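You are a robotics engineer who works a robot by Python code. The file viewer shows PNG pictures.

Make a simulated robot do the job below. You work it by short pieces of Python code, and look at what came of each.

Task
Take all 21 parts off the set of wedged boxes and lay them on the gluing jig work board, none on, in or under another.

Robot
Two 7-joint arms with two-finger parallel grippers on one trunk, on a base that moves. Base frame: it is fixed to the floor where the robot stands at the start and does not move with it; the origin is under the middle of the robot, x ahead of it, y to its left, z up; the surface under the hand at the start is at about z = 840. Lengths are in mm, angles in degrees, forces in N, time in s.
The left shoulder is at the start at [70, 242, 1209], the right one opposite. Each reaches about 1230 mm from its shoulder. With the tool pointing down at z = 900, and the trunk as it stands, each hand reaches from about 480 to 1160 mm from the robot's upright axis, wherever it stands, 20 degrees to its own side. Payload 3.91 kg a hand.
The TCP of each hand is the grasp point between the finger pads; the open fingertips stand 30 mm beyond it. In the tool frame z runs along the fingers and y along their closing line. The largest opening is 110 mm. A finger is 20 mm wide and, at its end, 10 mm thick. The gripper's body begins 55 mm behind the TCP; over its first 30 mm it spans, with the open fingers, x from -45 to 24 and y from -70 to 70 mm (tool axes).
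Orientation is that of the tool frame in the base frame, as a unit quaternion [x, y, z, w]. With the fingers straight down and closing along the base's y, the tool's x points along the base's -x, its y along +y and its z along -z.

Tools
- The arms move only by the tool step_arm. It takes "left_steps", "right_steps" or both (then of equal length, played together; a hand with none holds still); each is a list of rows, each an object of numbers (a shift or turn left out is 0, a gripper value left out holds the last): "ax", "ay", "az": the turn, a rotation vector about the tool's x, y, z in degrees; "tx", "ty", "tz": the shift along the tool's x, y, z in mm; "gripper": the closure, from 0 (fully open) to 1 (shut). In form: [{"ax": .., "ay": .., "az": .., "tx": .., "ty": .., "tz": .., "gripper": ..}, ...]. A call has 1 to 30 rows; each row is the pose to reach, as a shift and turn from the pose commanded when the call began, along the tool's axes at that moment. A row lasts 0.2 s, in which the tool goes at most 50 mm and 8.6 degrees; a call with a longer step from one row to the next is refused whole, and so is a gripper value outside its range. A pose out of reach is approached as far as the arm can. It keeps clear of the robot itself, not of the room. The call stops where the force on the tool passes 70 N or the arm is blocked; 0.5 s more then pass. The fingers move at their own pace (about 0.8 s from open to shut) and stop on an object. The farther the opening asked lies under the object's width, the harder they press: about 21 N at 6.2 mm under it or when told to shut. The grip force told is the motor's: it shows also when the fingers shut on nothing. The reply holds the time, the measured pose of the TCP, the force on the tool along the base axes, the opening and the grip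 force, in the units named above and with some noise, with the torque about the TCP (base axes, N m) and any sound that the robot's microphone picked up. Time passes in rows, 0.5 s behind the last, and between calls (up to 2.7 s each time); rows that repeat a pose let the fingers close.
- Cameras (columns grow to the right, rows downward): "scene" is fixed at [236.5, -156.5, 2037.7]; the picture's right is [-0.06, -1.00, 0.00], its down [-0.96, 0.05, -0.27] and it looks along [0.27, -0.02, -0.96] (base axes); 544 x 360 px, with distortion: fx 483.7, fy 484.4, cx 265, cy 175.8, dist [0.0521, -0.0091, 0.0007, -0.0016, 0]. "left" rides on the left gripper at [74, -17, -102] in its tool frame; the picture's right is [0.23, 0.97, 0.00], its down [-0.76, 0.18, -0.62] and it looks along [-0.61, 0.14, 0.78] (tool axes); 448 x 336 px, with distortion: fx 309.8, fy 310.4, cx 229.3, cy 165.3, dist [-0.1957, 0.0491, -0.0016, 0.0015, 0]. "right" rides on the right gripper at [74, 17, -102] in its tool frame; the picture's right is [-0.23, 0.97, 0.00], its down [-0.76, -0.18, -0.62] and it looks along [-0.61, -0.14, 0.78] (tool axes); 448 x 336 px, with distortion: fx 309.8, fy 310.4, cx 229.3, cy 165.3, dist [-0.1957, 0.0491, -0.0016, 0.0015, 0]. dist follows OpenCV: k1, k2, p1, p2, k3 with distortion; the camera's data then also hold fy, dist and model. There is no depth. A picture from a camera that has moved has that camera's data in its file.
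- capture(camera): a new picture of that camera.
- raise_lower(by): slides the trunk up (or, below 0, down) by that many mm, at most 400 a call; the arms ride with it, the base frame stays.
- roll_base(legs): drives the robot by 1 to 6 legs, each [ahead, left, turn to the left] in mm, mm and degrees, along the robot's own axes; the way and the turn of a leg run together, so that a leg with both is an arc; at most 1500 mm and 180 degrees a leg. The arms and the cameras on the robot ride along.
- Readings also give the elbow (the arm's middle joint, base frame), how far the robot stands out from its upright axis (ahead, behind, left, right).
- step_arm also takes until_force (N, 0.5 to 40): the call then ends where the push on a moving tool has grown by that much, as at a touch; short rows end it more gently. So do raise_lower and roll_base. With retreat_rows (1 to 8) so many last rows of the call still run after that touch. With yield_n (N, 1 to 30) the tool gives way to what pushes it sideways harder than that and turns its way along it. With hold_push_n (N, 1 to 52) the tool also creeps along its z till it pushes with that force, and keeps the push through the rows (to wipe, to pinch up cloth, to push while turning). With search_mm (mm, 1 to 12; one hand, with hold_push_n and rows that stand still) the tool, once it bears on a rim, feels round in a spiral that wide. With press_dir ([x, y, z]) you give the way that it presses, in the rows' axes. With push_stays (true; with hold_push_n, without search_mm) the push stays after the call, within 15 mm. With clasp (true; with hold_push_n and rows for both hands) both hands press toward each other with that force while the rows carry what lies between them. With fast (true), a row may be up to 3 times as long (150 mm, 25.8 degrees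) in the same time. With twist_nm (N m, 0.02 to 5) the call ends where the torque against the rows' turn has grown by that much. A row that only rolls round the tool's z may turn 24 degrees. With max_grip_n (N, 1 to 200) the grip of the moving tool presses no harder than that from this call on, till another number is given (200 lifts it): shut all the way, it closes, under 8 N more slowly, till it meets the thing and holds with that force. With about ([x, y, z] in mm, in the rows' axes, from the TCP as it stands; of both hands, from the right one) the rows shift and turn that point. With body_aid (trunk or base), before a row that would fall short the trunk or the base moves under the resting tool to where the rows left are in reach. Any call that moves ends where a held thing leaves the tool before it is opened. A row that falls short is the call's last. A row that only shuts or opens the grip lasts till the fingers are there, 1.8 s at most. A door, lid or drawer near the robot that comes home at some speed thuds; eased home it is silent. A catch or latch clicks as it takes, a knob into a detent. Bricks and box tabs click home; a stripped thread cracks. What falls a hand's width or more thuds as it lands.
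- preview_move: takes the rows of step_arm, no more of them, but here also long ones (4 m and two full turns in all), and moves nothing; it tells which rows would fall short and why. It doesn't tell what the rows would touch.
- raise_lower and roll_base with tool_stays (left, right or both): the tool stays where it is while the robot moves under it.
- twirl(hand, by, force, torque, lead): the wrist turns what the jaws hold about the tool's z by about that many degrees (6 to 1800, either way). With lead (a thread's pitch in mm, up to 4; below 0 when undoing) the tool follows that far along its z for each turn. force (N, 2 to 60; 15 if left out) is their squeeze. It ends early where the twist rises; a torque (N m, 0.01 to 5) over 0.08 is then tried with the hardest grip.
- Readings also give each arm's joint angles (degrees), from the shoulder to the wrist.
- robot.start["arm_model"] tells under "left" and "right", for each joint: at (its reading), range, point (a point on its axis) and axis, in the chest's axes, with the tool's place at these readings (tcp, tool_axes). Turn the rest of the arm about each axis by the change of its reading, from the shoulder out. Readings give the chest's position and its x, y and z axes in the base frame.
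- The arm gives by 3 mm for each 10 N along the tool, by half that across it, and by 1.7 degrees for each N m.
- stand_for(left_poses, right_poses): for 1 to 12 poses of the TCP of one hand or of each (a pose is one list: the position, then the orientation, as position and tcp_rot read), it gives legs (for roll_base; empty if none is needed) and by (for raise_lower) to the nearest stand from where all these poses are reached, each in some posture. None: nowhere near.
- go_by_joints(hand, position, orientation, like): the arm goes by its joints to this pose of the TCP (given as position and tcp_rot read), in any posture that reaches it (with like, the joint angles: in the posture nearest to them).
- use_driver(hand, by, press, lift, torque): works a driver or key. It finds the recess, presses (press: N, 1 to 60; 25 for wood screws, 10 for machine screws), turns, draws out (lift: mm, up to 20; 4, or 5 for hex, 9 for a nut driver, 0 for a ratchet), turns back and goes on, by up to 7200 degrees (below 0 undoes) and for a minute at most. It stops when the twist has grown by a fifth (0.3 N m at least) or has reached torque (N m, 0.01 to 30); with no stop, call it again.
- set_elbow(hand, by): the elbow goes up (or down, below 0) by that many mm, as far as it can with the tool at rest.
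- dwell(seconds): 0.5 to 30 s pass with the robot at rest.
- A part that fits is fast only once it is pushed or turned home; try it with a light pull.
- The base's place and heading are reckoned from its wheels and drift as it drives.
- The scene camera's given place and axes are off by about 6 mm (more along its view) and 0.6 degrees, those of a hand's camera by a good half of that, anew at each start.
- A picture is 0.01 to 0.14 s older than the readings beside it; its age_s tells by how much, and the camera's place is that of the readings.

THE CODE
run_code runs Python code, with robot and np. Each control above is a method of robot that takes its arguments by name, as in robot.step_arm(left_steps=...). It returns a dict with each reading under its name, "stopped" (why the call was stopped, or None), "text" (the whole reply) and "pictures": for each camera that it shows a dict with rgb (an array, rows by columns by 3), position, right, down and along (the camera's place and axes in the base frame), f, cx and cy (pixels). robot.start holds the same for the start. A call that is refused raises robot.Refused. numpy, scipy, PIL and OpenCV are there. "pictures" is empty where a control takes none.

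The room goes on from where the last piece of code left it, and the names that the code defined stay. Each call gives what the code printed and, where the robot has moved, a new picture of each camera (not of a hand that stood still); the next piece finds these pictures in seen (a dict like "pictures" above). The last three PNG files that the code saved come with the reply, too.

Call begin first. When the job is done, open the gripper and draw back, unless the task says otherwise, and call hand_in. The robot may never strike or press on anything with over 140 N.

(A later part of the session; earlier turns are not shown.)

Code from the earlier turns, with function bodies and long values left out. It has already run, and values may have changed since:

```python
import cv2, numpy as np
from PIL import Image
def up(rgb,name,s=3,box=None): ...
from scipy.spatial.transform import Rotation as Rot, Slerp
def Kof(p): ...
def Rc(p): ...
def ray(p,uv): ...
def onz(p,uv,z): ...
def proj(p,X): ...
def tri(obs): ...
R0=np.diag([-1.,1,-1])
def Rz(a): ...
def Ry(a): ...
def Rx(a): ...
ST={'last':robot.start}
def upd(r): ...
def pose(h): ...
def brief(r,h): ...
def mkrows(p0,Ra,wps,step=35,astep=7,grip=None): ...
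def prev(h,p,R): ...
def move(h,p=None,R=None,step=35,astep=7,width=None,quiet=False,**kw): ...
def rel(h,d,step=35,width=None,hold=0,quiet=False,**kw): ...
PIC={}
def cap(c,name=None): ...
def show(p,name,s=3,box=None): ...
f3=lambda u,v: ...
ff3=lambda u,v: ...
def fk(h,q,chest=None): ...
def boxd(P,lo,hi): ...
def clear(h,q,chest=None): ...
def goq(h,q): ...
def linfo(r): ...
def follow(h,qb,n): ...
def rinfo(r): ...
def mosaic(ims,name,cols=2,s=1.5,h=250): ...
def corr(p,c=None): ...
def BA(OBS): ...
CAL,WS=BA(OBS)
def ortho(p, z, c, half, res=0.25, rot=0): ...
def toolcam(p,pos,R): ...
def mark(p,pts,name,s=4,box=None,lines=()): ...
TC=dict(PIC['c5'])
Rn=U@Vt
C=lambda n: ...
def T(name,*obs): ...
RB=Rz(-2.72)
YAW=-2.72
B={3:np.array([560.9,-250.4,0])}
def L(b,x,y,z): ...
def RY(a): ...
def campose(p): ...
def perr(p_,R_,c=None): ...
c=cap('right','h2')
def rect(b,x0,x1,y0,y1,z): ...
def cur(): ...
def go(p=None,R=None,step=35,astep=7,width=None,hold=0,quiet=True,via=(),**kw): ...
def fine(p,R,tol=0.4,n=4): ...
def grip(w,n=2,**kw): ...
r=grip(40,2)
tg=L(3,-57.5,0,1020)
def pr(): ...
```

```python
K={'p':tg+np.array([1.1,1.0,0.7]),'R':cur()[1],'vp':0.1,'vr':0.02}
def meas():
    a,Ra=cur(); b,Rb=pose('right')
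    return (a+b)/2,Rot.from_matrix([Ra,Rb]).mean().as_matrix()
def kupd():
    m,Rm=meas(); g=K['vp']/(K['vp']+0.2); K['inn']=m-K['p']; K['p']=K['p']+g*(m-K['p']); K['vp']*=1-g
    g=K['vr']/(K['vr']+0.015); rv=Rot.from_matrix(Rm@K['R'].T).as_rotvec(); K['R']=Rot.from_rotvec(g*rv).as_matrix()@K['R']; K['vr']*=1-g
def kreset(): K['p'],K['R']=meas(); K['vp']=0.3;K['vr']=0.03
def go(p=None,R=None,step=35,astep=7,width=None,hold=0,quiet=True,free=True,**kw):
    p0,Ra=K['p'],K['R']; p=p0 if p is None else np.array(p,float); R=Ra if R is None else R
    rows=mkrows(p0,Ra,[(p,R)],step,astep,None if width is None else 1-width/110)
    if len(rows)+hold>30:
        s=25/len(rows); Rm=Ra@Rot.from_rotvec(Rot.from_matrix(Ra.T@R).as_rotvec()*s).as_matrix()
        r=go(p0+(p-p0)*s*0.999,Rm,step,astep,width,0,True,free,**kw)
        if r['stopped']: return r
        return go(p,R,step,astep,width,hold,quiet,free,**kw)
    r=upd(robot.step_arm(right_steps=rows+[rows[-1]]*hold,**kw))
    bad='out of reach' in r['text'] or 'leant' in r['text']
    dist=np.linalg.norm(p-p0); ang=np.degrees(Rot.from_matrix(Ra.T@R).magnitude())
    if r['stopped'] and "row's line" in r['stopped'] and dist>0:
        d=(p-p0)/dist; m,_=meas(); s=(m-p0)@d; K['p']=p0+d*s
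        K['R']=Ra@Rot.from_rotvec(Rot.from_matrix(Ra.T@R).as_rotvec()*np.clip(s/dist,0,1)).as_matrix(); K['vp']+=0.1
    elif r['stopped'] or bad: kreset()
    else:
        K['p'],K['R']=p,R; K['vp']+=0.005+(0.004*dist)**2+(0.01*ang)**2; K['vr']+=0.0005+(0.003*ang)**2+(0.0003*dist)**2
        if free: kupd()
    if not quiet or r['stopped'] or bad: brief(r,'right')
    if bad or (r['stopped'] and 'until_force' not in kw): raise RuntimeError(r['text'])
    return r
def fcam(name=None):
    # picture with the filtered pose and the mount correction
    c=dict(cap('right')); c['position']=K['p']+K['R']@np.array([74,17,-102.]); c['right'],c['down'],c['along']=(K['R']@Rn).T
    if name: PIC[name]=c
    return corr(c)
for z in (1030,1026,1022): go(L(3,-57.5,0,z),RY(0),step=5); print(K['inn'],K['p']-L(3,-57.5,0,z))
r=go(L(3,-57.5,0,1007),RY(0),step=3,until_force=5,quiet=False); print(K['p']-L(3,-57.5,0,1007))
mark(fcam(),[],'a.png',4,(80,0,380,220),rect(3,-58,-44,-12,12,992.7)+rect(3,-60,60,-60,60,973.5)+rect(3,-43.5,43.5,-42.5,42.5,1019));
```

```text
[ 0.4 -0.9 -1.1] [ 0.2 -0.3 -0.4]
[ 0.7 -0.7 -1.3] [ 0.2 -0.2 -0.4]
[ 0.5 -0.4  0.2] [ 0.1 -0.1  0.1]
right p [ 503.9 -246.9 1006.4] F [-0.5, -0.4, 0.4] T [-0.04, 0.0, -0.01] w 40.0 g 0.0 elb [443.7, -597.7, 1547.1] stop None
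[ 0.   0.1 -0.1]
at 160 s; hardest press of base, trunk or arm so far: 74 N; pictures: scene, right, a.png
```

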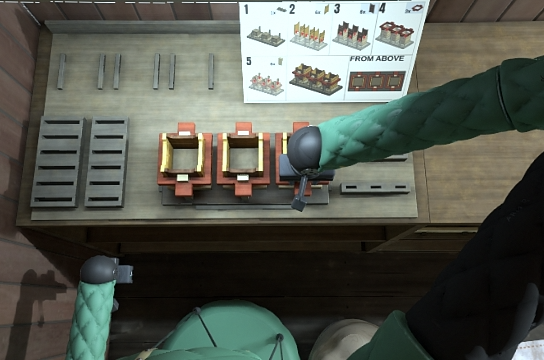

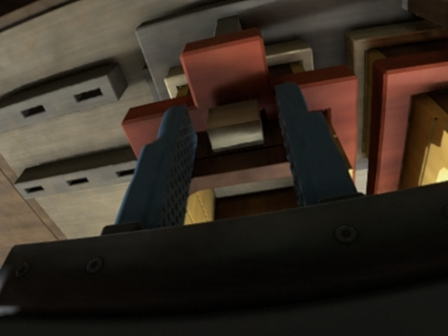

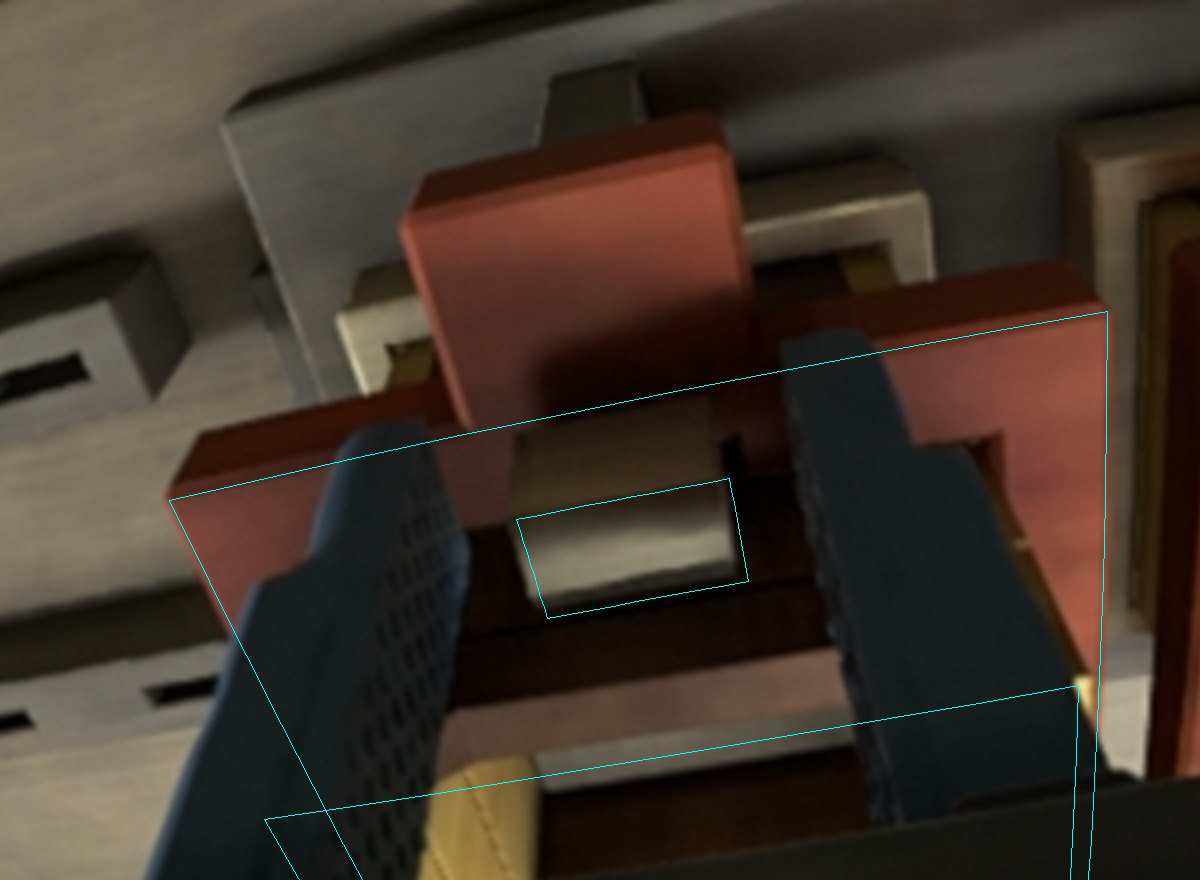

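```python
go(L(3,-57.5,-0.8,1006),RY(0),step=3,until_force=5)
r=grip(0,3)
for i in range(5):
    r=go(K['p']+[0,0,2],hold=2,free=False,quiet=False)
    if abs(r['right_contact_force'][2])>22: break
show(cap('right'),'a.png',4,(80,0,380,220))
```

```text
right p [ 503.  -249.9 1005.9] F [0.7, 0.4, 1.1] T [0.01, -0.06, 0.01] w 23.2 g 21.2 elb [443.1, -606.4, 1547.0] stop None
right p [ 503.6 -249.  1008.1] F [-0.6, -0.1, 0.4] T [0.0, -0.04, 0.03] w 23.2 g 21.6 elb [442.9, -603.6, 1548.2] stop None
right p [ 503.9 -250.  1010.5] F [-0.2, -0.3, -0.1] T [-0.02, -0.03, -0.02] w 23.2 g 21.2 elb [440.2, -604.2, 1548.5] stop None
right p [ 503.  -248.1 1011.4] F [0.1, -0.9, -0.4] T [-0.02, 0.01, 0.03] w 23.2 g 20.6 elb [438.0, -604.6, 1552.7] stop None
right p [ 504.1 -248.7 1012. ] F [0.8, 0.4, 1.3] T [0.0, -0.01, 0.01] w 23.2 g 21.0 elb [437.7, -604.5, 1554.1] stop None
right p [ 503.7 -248.1 1016.2] F [0.4, 0.1, -0.5] T [-0.03, 0.0, -0.02] w 23.2 g 20.9 elb [436.4, -604.1, 1552.7] stop None
at 166 s; hardest press of base, trunk or arm so far: 74 N; pictures: scene, right, a.png
```

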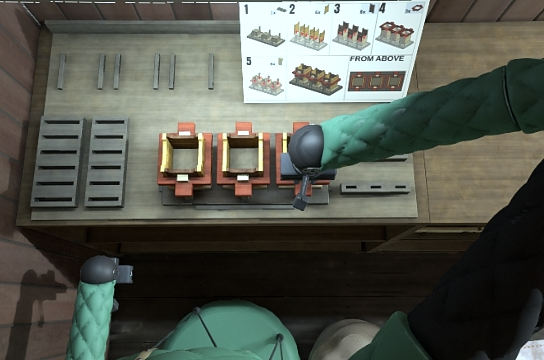

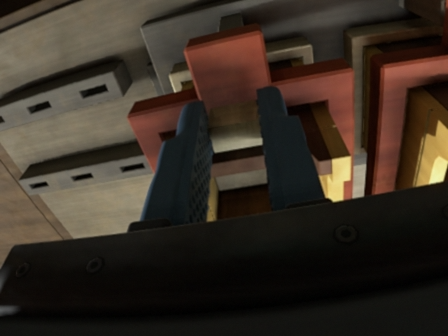

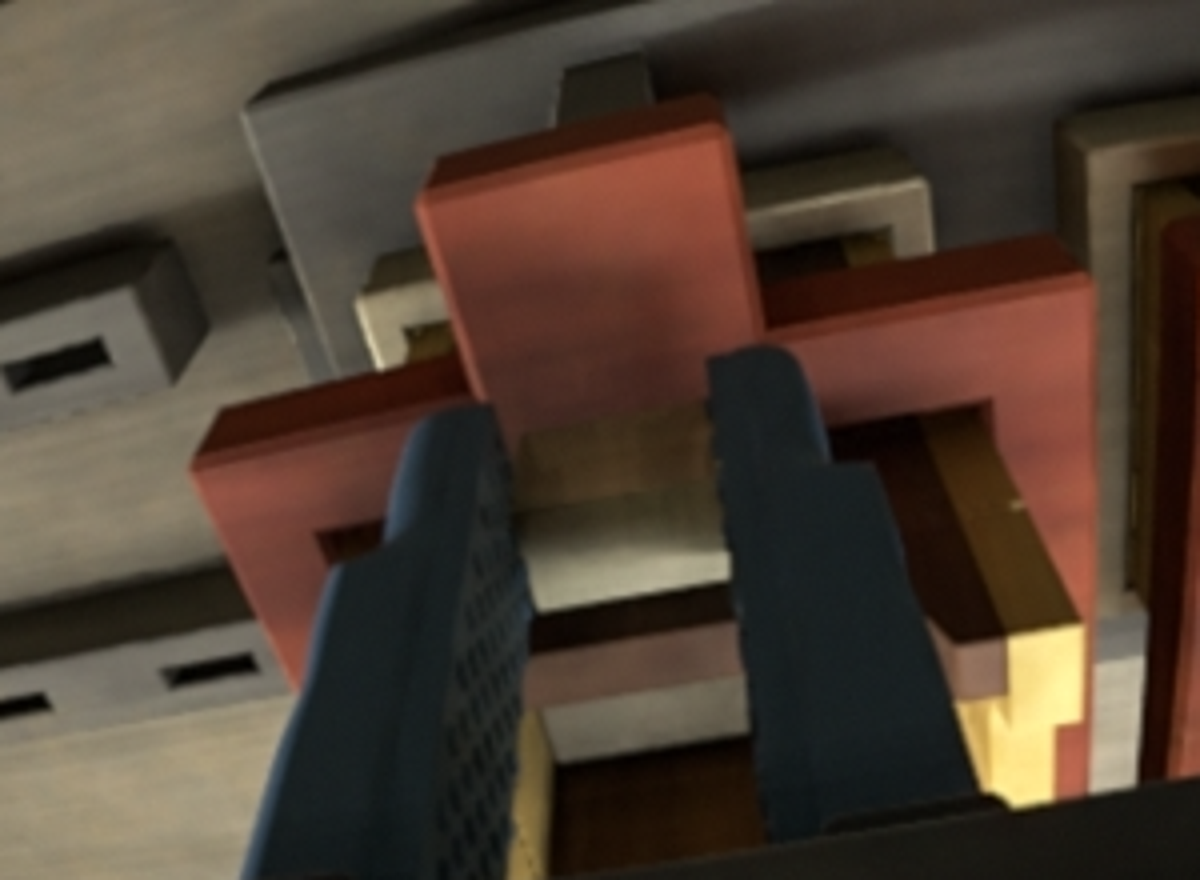

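```python
r=go(K['p']+[0,0,25],step=5,until_force=8,free=False,quiet=False)
c1=fcam('wa')
r=go(K['p']+[0,0,45],step=8,until_force=8,quiet=False)
c2=fcam('wb')
r=go(WS['N1']*[1,1,0]+[-10,0,1085],RY(0),step=25,quiet=False)
r=go(WS['N1']*[1,1,0]+[-10,0,990],RY(0),step=25,quiet=False)
c3=fcam('wc')
Image.fromarray(np.hstack([mark(c,[],None,5,(180,20,300,180)) for c in (c1,c2,c3)])).save('a.png')
```

```text
right p [ 504.1 -249.6 1040.8] F [-0.2, 0.5, 0.0] T [-0.01, 0.0, 0.0] w 23.2 g 21.4 elb [424.1, -608.6, 1575.0] stop None
right p [ 503.3 -248.6 1086.3] F [0.4, -0.1, -0.3] T [0.04, -0.06, -0.02] w 23.2 g 21.3 elb [396.6, -617.1, 1595.0] stop None
right p [ 494.3 -373.9 1085.7] F [0.3, -0.1, 0.6] T [0.0, -0.03, 0.0] w 23.2 g 20.8 elb [263.5, -715.0, 1565.0] stop None
right p [ 495.1 -372.1  987.8] F [0.2, 0.1, 0.3] T [-0.01, 0.02, 0.0] w 23.2 g 20.6 elb [328.2, -702.2, 1522.4] stop None
at 173 s; hardest press of base, trunk or arm so far: 74 N; pictures: scene, right, a.png
```

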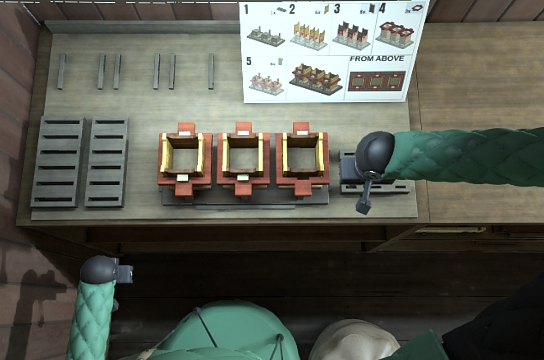

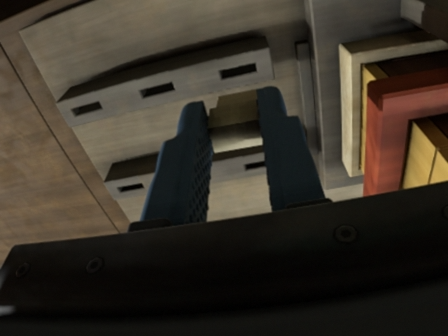

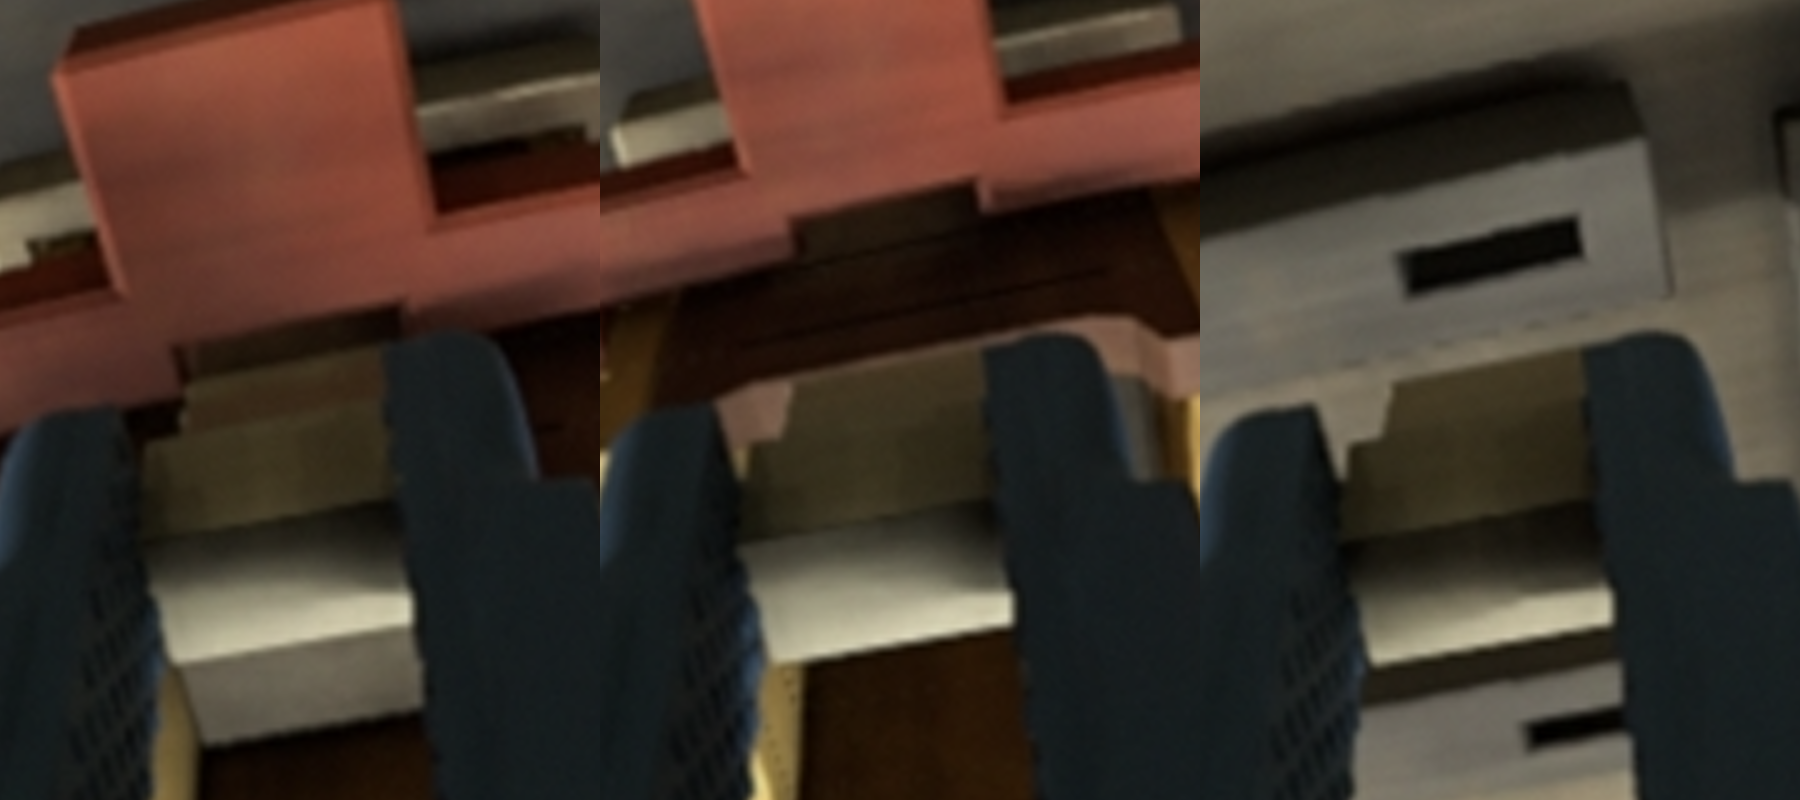

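```python
TCc=corr(TC)
def tplane(uv,ax,val):
    d=ray(TCc,uv)[0];o=TCc['position'];return o+d*(val-o[ax])/d[ax]
g5=lambda u,v:np.array([180+(u+.5)/5-.5,20+(v+.5)/5-.5])
print('head top outer',tplane(g5(138,545),2,13.3),tplane(g5(395,500),2,13.3))
print('head top inner',tplane(g5(168,667),2,13.3),tplane(g5(412,622),2,13.3))
print('head bottom',tplane(g5(147,448),0,0.5),tplane(g5(147,448),1,-12))
for x in (-8,-9,-10,-11): print('tip',tplane(g5(194,385),0,x))
cc=C('wb'); print('notch',[((onz(cc,g5(*u),973.5)[0]-B[3])@RB) for u in [(188,218),(378,177),(380,212),(195,254)]])
```

```text
head top outer [  1.6 -12.4  13.3] [ 1.1 10.5 13.3]
head top inner [-11.9 -13.2  13.3] [-11.9   9.8  13.3]
head bottom [  0.5 -13.   33.3] [  3.2 -12.   28. ]
tip [ -8.  -11.3  63.3]
tip [ -9.  -11.6  65.4]
tip [-10.  -12.   67.5]
tip [-11.  -12.3  69.6]
notch [array([-52.6, -14.2, 973.5]), array([-52.7,  13.5, 973.5]), array([-47.5,  12.8, 973.5]), array([-47.1, -14.6, 973.5])]
at 173 s; hardest press of base, trunk or arm so far: 74 N; pictures: none, as the robot has not moved
```

```python
def slotrect(c,hx,hy):
    P=[c+RB@np.array([x,y,0.]) for x,y in ((-hx,-hy),(hx,-hy),(hx,hy),(-hx,hy))]; return [(P[i],P[(i+1)%4]) for i in range(4)]
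ZR=885.8
for k in WS: WS[k][2]=ZR
def wpose(slot,a,z,dx=-9,dy=0): 
    R=RY(a); p=WS[slot]-R@np.array([dx,dy,0.]); p[2]=z; return p,R
go(*wpose('N1',0,970),step=10); go(*wpose('N1',0,958),step=5); 
c=fcam(); im1=mark(c,[],None,6,(190,50,300,170),slotrect(WS['N1'],3.4,12.75))
r=go(*wpose('N1',0,915),step=3,until_force=3.5,quiet=False); print(K['p'])
c=fcam(); im2=mark(c,[],None,6,(190,50,300,170),slotrect(WS['N1'],3.4,12.75))
Image.fromarray(np.hstack([im1,im2])).save('a.png')
```

```text
right p [ 497.8 -372.5  944.5] F [0.2, 1.3, -0.9] T [0.07, 0.01, -0.01] w 23.1 g 20.8 elb [363.8, -684.1, 1508.9] stop stopped in row 6 (right hand): the force on the tool changed by as much as was asked; the commanded pose now lies on the row's line, as far along as the tool got
[ 495.8 -373.3  944.8]
at 176 s; hardest press of base, trunk or arm so far: 74 N; pictures: scene, right, a.png
```

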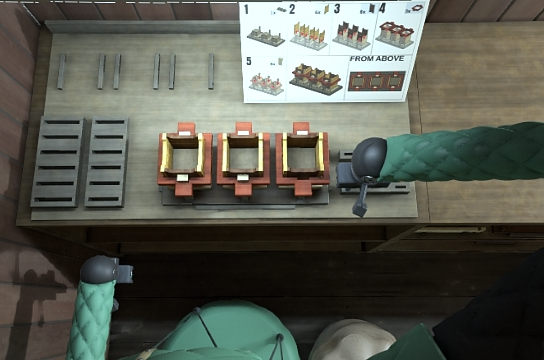

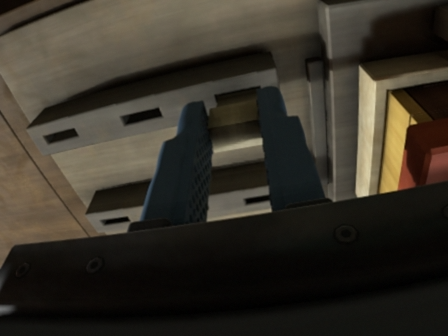

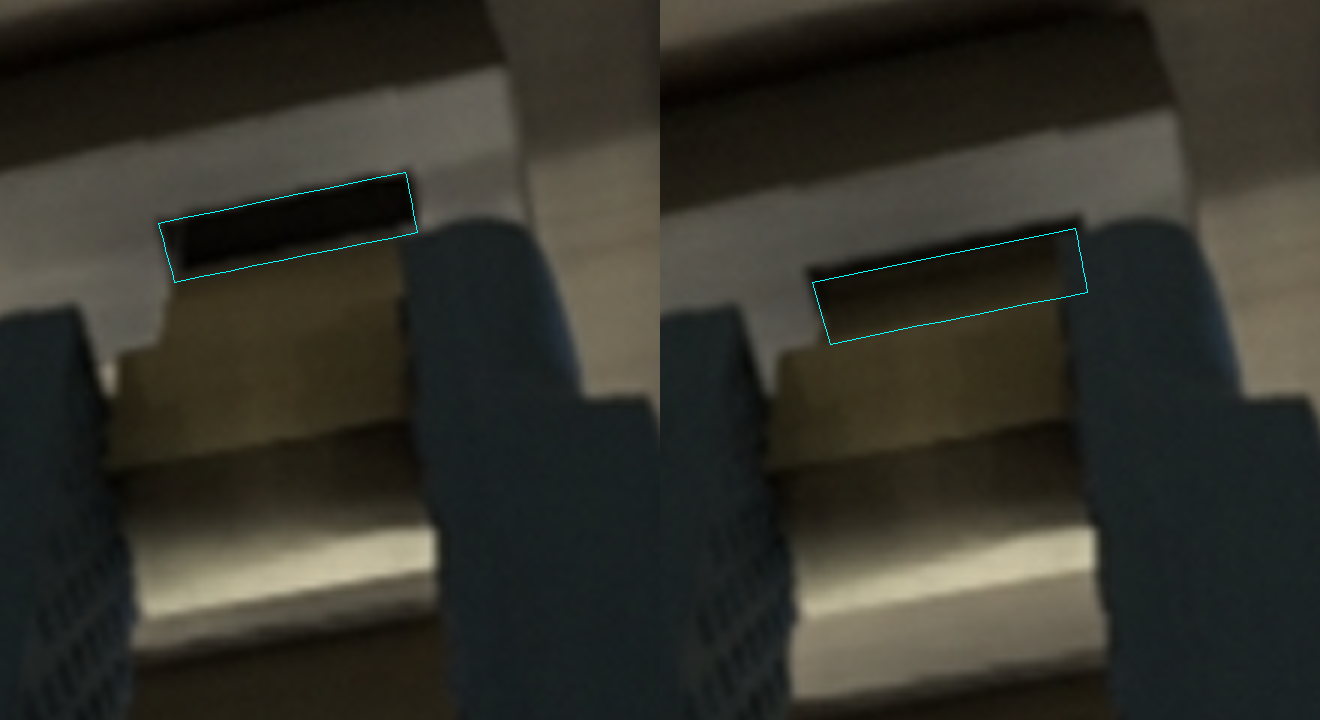

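```python
def probe(d,n,lim=5):
    for i in range(n):
        r=go(K['p']+np.array(d,float),hold=3,free=False); F=np.array(r['right_contact_force'])
        print(K['p'],'meas',meas()[0]-K['p'],'F',F,'T',r['right_ft_torque'],r['right_grip_width'])
        if np.linalg.norm(F)>lim: break
probe([0,0,-1],5,4)
c=fcam(); mark(c,[],'a.png',6,(190,50,300,170),slotrect(WS['N1'],3.4,12.75));
```

```text
[ 495.8 -373.3  943.8] meas [1.2 0.1 0.6] F [-0.4  3.1  1.5] T [0.15, 0.05, 0.03] 23.1
[ 495.8 -373.3  942.8] meas [0.9 0.2 1.3] F [-0.4  3.4  1.6] T [0.18, 0.03, 0.0] 23.1
[ 495.8 -373.3  941.8] meas [0.9 0.2 2.3] F [-0.5  3.1  0.9] T [0.23, 0.08, 0.03] 23.1
[ 495.8 -373.3  940.8] meas [ 0.3 -0.1  1.2] F [-0.1  1.  -0.9] T [0.04, 0.05, 0.0] 23.1
[ 495.8 -373.3  939.8] meas [ 1.2 -0.2  2.3] F [0.4 2.9 0.7] T [0.21, -0.02, 0.0] 23.1
at 181 s; hardest press of base, trunk or arm so far: 74 N; pictures: scene, right, a.png
```

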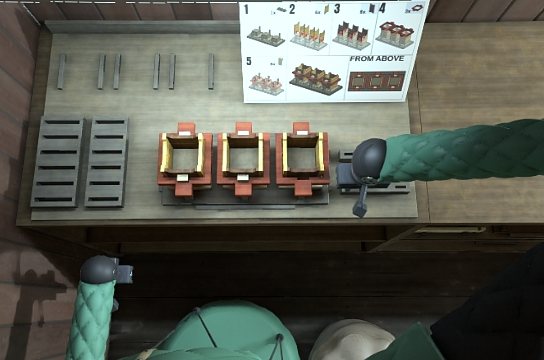

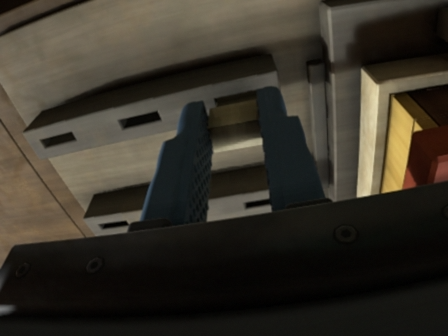

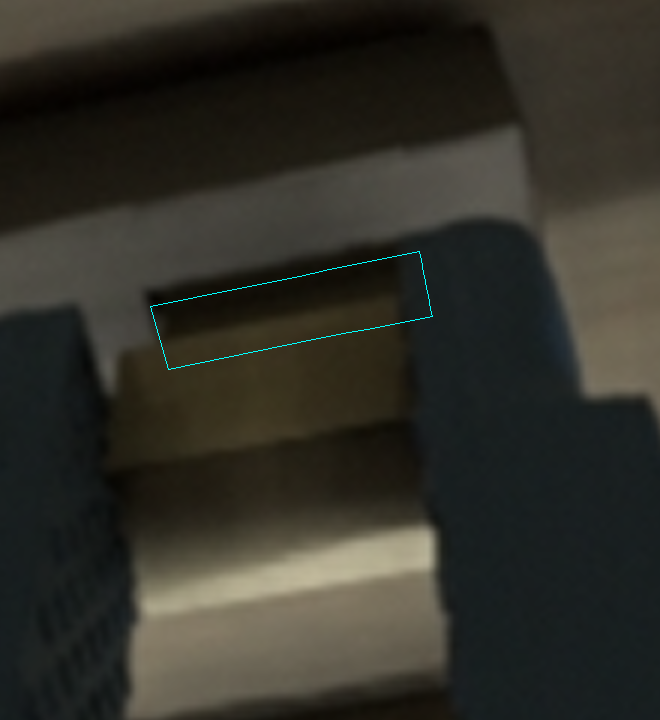

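```python
probe([0,0.6,0],1)
r=go(K['p']+[0,0,-26],step=3,until_force=5,quiet=False,free=False); print(K['p'],meas()[0])
probe([0,0,-0.7],2,4)
c=fcam(); mark(c,[],'a.png',6,(190,50,300,170),slotrect(WS['N1'],3.4,12.75));
```

```text
[ 495.8 -372.7  939.8] meas [ 0.7 -0.5  1.5] F [-0.9  1.4 -0.2] T [0.05, 0.03, 0.02] 23.1
right p [ 497.6 -372.1  921.7] F [-0.8, 0.7, -0.8] T [0.02, -0.02, 0.0] w 23.1 g 21.6 elb [380.4, -670.3, 1497.8] stop stopped in row 8 (right hand): the force on the tool changed by as much as was asked; the commanded pose now lies on the row's line, as far along as the tool got
[ 495.8 -372.7  921.9] [ 497.  -372.9  921.9]
[ 495.8 -372.7  921.2] meas [0.9 0.3 0.7] F [-1.5  3.2  1.8] T [0.12, 0.01, 0.04] 23.1
[ 495.8 -372.7  920.5] meas [0.9 0.3 1.4] F [-0.2  2.8  0.4] T [0.07, 0.0, -0.02] 23.1
at 186 s; hardest press of base, trunk or arm so far: 74 N; pictures: scene, right, a.png
```

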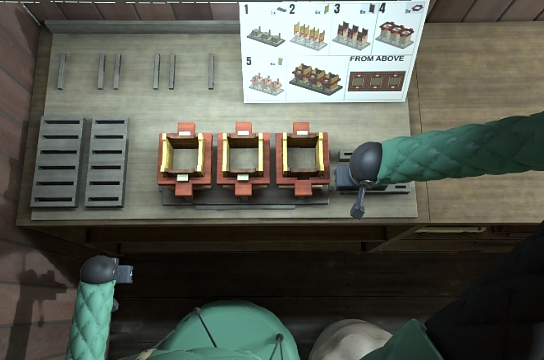

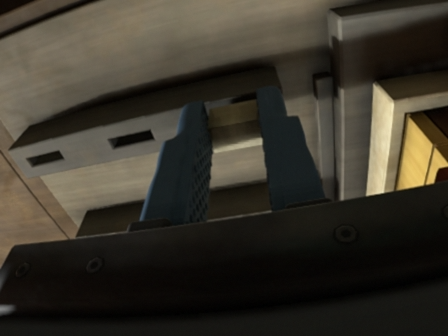

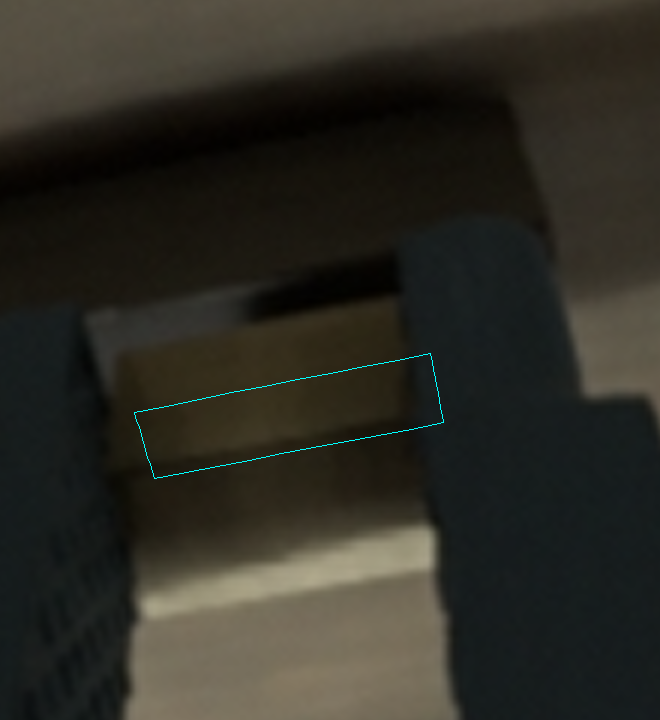

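```python
probe([0,0.5,0],1)
probe([0,0,-1],5,5)
```

```text
[ 495.8 -372.2  920.5] meas [ 0.9 -0.2  1.4] F [-0.6  1.5  1.3] T [0.07, 0.01, 0.03] 23.1
[ 495.8 -372.2  919.5] meas [ 1.3 -0.3  1.5] F [-1.9  0.   4.4] T [-0.02, 0.0, -0.01] 23.1
[ 495.8 -372.2  918.5] meas [ 1.3 -0.2  2.4] F [-1.6  0.2  7.2] T [-0.09, -0.06, -0.05] 23.1
at 188 s; hardest press of base, trunk or arm so far: 74 N; pictures: scene
```

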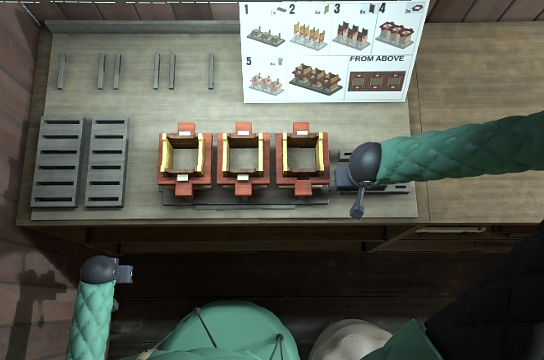

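```python
go(K['p']+[0.5,0,2],free=False,hold=1,quiet=False)
grip(38,2)
go(K['p']+[0,0,40],step=10); c=fcam('n1'); 
go(K['p']+[0,0,110],step=35)
go([560,-370,1075],RY(-90),astep=8); rinfo(ST['last'])
go(L(3,58,0,1075),RY(-180),astep=8); rinfo(ST['last'])
go(L(3,57.5,0,1050),RY(-180),step=10)
go(L(3,57.5,0,1035),RY(-180),step=10)
mark(c,[],'a.png',4,(120,0,340,200));
mark(fcam('f3'),[],'b.png',4,(80,0,380,220),rect(3,58.8,45.6,-12,12,992.7)+rect(3,-60,60,-60,60,973.5)+rect(3,-43.5,43.5,-42.5,42.5,1019));
```

```text
right p [ 497.7 -371.9  921.4] F [-2.6, 1.6, 2.0] T [-0.02, 0.05, 0.03] w 23.1 g 21.2 elb [388.9, -665.1, 1506.9] stop None
right p [ 497.6 -372.5  921. ] F [-0.7, 0.0, -0.4] T [-0.01, -0.03, -0.03] w 38.0 g 0.1 elb [388.9, -665.1, 1506.9] stop None
   Rq [-44.8 127.4  16.9 129.2 -89.4  48.3 -27.7] elb [329.0, -666.0, 1604.3] chest [5.8, -2.8, 1385.2]
   Rq [-54.4 140.6  29.6 124.1 -84.7  46.7  70.9] elb [440.1, -572.8, 1607.0] chest [7.1, -1.7, 1383.6]
at 200 s; hardest press of base, trunk or arm so far: 74 N; pictures: scene, right, a.png, b.png
```

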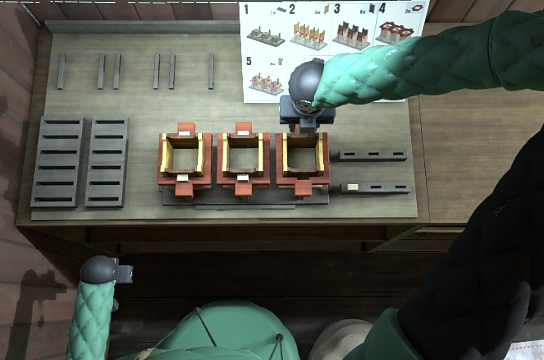

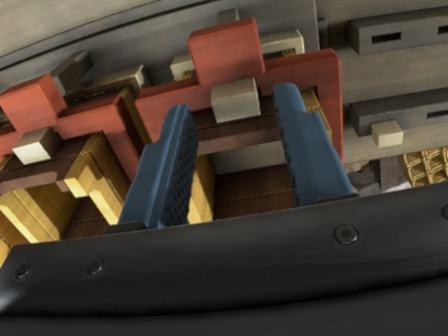

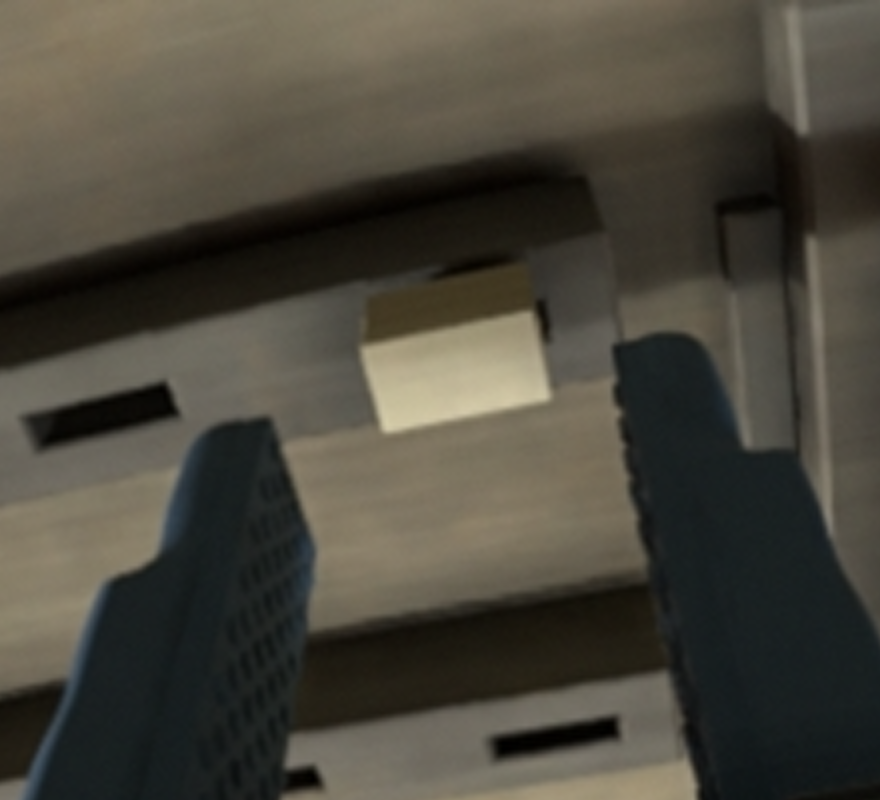

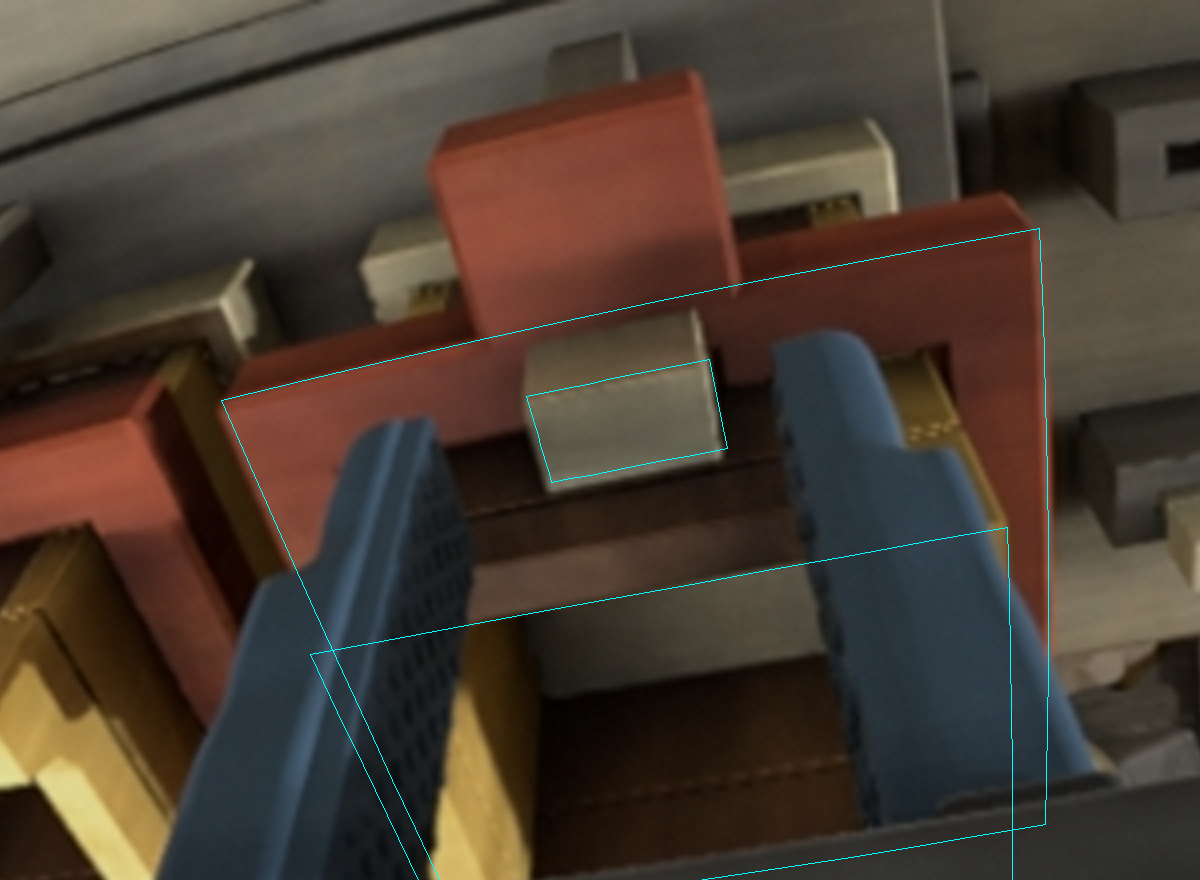

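```python
def cl():
    r=ST['last']; c=clear('right',r['right_joint angles'])[0]
    print('   q',np.array(r['right_joint angles']),'elb',r['right_elbow'],'chest',r['chest position'][2],'shelf',int(c['shelf']),'wall',int(c['wall']),'sheet',int(c['sheet'])); return c
cl()
go(L(3,40,-20,1075),RY(-180),step=20); cl()
r=upd(robot.raise_lower(by=-110,tool_stays='right')); brief(r,'right'); brief(r,'left'); cl()
r=upd(robot.set_elbow(hand='right',by=-100)); brief(r,'right'); cl(); kreset()
```

```text
q [-58.1 141.5  28.6 122.9 -88.1  43.7  72.7] elb [454.0, -567.8, 1591.7] chest 1383.6 shelf 34 wall 609 sheet 25
   q [-52.7 138.4  27.3 125.9 -85.1  46.6  69.5] elb [420.6, -591.4, 1611.2] chest 1383.7 shelf 43 wall 628 sheet 53
right p [ 602.1 -271.7 1075.3] F [-1.0, 0.3, -0.5] T [-0.02, 0.01, -0.01] w 38.0 g 0.0 elb [360.8, -611.3, 1544.0] stop None
left p [343.1 276.7 489.7] F [0.9, 0.4, -0.3] T [-0.02, 0.02, 0.01] w 20.5 g 0.1 elb [-151.3, 300.2, 787.3] stop None
   q [-42.9 134.9  30.5 127.5 -74.8  55.4  63.2] elb [360.8, -611.3, 1544.0] chest 1276.7 shelf 80 wall 628 sheet 54
right p [ 601.9 -271.8 1075.1] F [-0.1, 0.2, -0.2] T [0.04, -0.01, 0.0] w 38.0 g 0.0 elb [358.3, -663.8, 1454.2] stop None
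   q [-53.5 126.   45.6 127.5 -81.   67.5  66.1] elb [358.3, -663.8, 1454.2] chest 1275.0 shelf 103 wall 629 sheet 54
at 204 s; hardest press of base, trunk or arm so far: 74 N; pictures: scene, right, left
```

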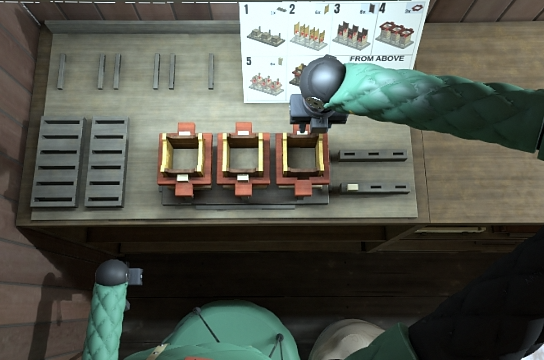

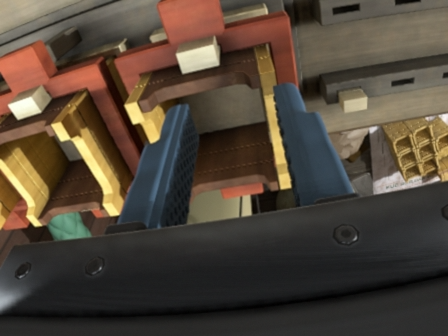

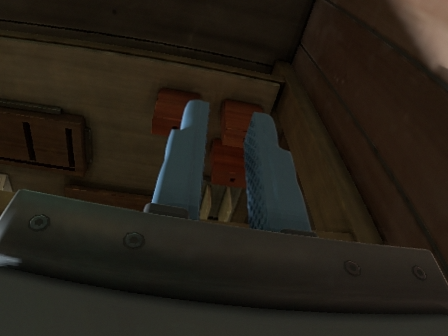

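```python
def relax(lim=70):
    for i in range(3):
        r=ST['last']; c=clear('right',r['right_joint angles'])[0]
        if c['shelf']<lim and r['right_elbow'][2]>1400:
            r=upd(robot.set_elbow(hand='right',by=-60)); K['vp']+=0.15; K['vr']+=0.005; kupd()
            if r['stopped']: raise RuntimeError(r['text'])
        else: break
def F(): return np.array(ST['last']['right_contact_force'])
def take_wedge(b,s,dx=0,dy=0):
    a=0 if s<0 else -180; x=s*57.3+dx
    for z in (1050,1040,1030): go(L(b,x,dy,z),RY(a),step=12,width=40)
    r=go(L(b,x,dy,1006),RY(a),step=4,until_force=5)
    if r['stopped']: raise RuntimeError('touch on the way down')
    r=grip(0,3); assert 22<r['right_grip_width']<24.5
    r=go(K['p']+[0,0,40],step=5,until_force=9,free=False)
    if r['stopped']: raise RuntimeError('pull resisted')
    r=go(K['p']+[0,0,45],step=15,quiet=False); relax()
def insert(zrim,zfloor,fz=3.0,verbose=True):
    # step down, giving way sideways; returns 'seated' or 'rim'
    for i in range(60):
        z=K['p'][2]
        d=1.5 if (z>zrim-5 or z<zfloor+5) else min(4,max(1.5,z-zfloor-3.5))
        if z>zrim+5.5: d=min(6,z-zrim-4)
        f=F(); lat=np.array([f[0],f[1],0]) if i else np.zeros(3)
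        lat=np.clip(lat*0.2,-0.8,0.8) if np.linalg.norm(lat)>1.6 else np.zeros(3)
        go(K['p']+[0,0,-d]+lat,hold=2,free=False); f=F()
        if verbose and np.linalg.norm(f)>1.8: print('    z %.1f F'%K['p'][2],f,'T',ST['last']['right_ft_torque'])
        if f[2]>fz+0.7*np.linalg.norm(f[:2]) or f[2]>10 or np.linalg.norm(f)>15:
            st='seated' if K['p'][2]<zfloor+4 else 'rim'
            print('  ',st,K['p'],f); return st
        if K['p'][2]<zfloor-8: print('  no floor',K['p']); return 'none'
take_wedge(3,1,-0.8,0.3)
go([590,-370,1085],RY(-180),step=25); cl()
go(*wpose('F1',-180,990),step=25); go(*wpose('F1',-180,970),step=10); go(*wpose('F1',-180,958),step=5); cl()
c=fcam(); mark(c,[],'a.png',6,(190,50,300,170),slotrect(WS['F1'],3.4,12.75));
```

```text
right p [ 617.4 -252.5 1006.7] F [-0.2, -0.6, 0.2] T [-0.02, -0.02, 0.01] w 23.0 g 20.5 elb [406.1, -629.0, 1456.3] stop None
right p [ 618.1 -253.8 1090.1] F [-0.2, 0.2, 0.1] T [0.01, -0.02, -0.01] w 23.0 g 21.2 elb [371.9, -638.8, 1485.4] stop None
   q [-45.4 115.2  38.  127.1 -82.3  71.7  55.5] elb [268.2, -723.0, 1436.5] chest 1276.4 shelf 119 wall 652 sheet 66
   q [-53.7 121.2  29.5 124.2 -90.5  57.   58.5] elb [324.6, -695.8, 1427.2] chest 1275.9 shelf 168 wall 652 sheet 38
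at 218 s; hardest press of base, trunk or arm so far: 74 N; pictures: scene, right, a.png
```

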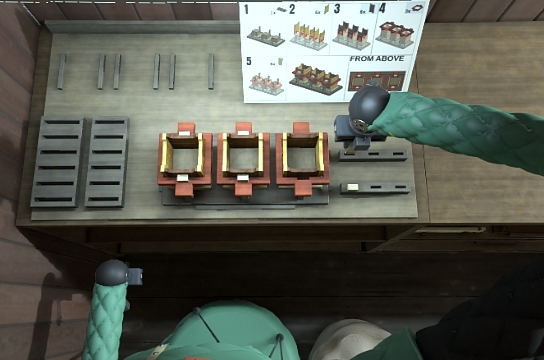

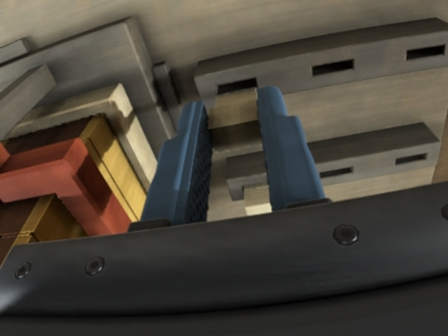

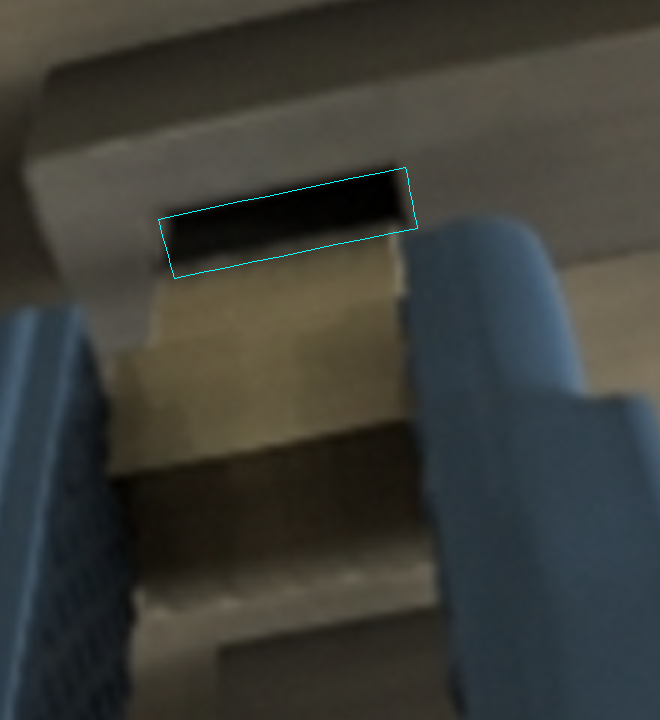

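```python
go(*wpose('F1',-180,954,-9,-1.1),step=5)
st=insert(947,921)
def release(w,up=60):
    go(K['p']+[0,0,1.2],free=False,hold=1); grip(w,2)
    r=go(K['p']+[0,0,30],step=6,until_force=5)
    if r['stopped']: raise RuntimeError('touch while leaving')
    if up>30: go(K['p']+[0,0,up-30],step=30)
if st=='seated':
    print(K['p']-wpose('F1',-180,921,0,0)[0])
    release(40,160); 
    go(L(3,50,130,1085),RY(-180),step=25); relax(); cl(); go(L(3,57,130,1060),RY(-180),step=10);go(L(3,57,130,1045),RY(-180),step=10)
    B[2]=L(3,0,130,0); B[1]=L(3,0,260,0)
    mark(fcam('f2'),[],'b.png',4,(80,0,380,220),rect(2,57.3,44.3,-12,12,992.7)+rect(2,-60,60,-60,60,973.5));
```

```text
z 943.5 F [0.6 2.2 0.7] T [0.1, -0.02, -0.02]
    z 921.5 F [0.4 0.7 2.1] T [-0.01, 0.01, -0.02]
    z 920.0 F [-0.8 -0.3  4.4] T [-0.04, 0.09, 0.02]
   seated [ 598.9 -377.6  920. ] [-0.8 -0.3  4.4]
[ 9.1 -0.7 -1. ]
right p [ 598.3 -377.   920.3] F [0.6, 0.7, 0.1] T [-0.01, 0.02, 0.01] w 40.2 g 0.1 elb [355.5, -679.0, 1430.2] stop None
   q [-66.  138.8  62.9 124.1 -80.9  71.5  79.8] elb [469.2, -579.4, 1433.5] chest 1275.3 shelf 67 wall 477 sheet 57
at 242 s; hardest press of base, trunk or arm so far: 74 N; pictures: scene, right, b.png
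```

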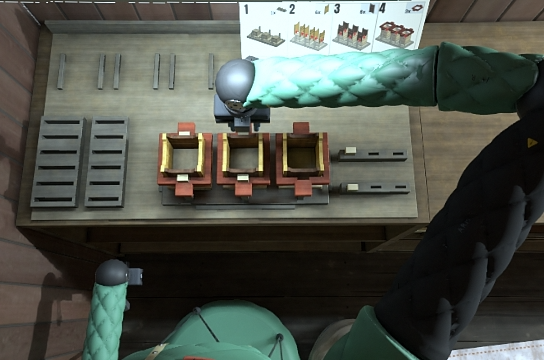

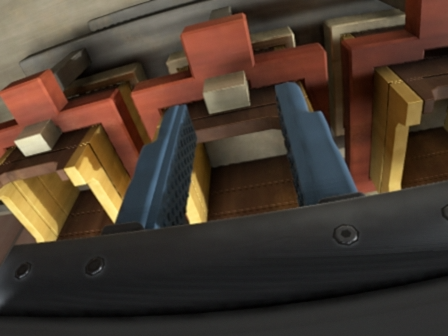

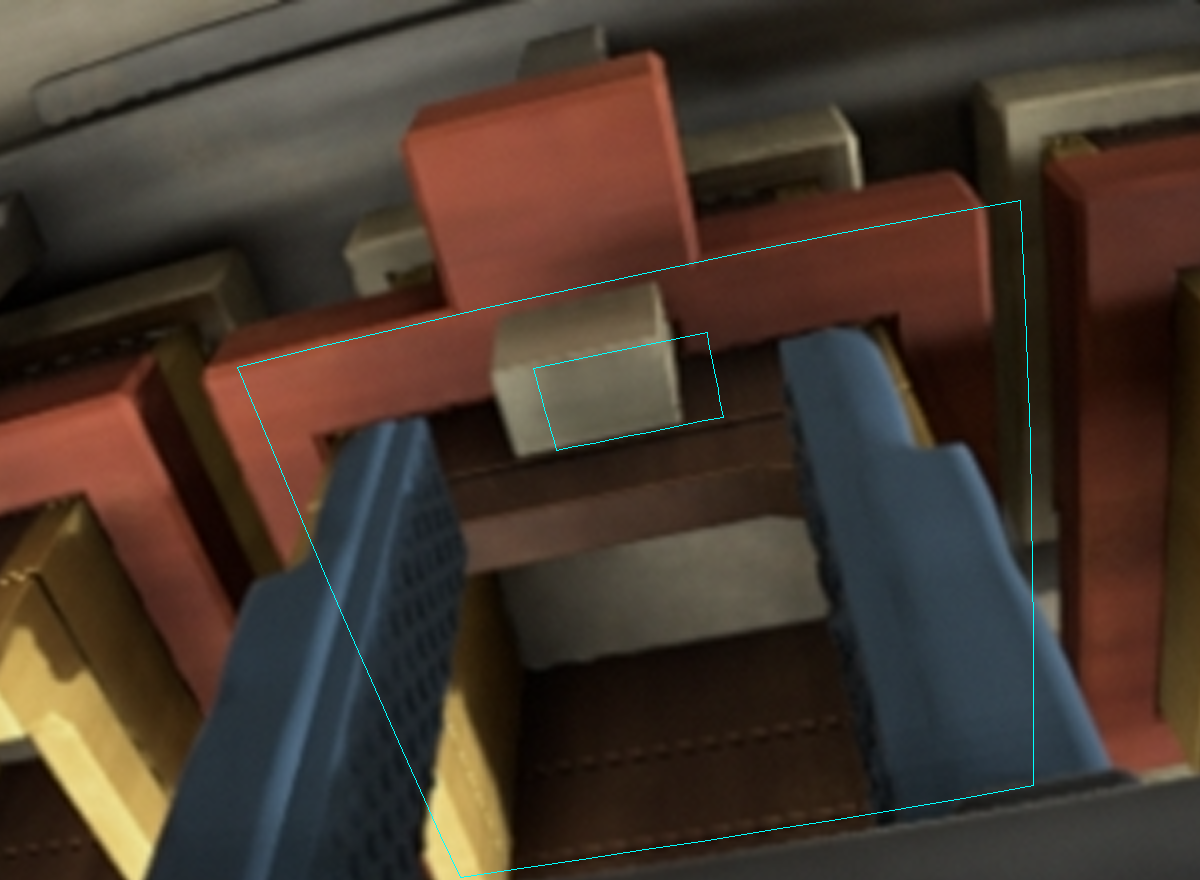

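```python
g4=lambda u,v,o=(80,0):np.array([o[0]+(u+.5)/4-.5,o[1]+(v+.5)/4-.5])
def loc(c,uv,z,b=3): return (onz(c,uv,z)[0]-B[b])@RB
cc=C('f2')
for u in [(493,372),(668,338),(682,422),(516,458)]: print(loc(cc,g4(*u),992.7))
for u in [(205,378),(984,203)]: print(loc(cc,g4(*u),973.5))
B[2]=L(3,0,135.3,0); B[1]=L(3,0,270.6,0)
prev('right',L(2,57,0,1006),RY(-180))
```

```text
[ 58.  147.5 992.7]
[ 57.6 123.2 992.7]
[ 44.7 123.7 992.7]
[ 44.3 147.9 992.7]
[ 59.6 195.7 973.5]
[ 60.6  75.3 973.5]
every row is in reach
at 242 s; hardest press of base, trunk or arm so far: 74 N; pictures: scene
```

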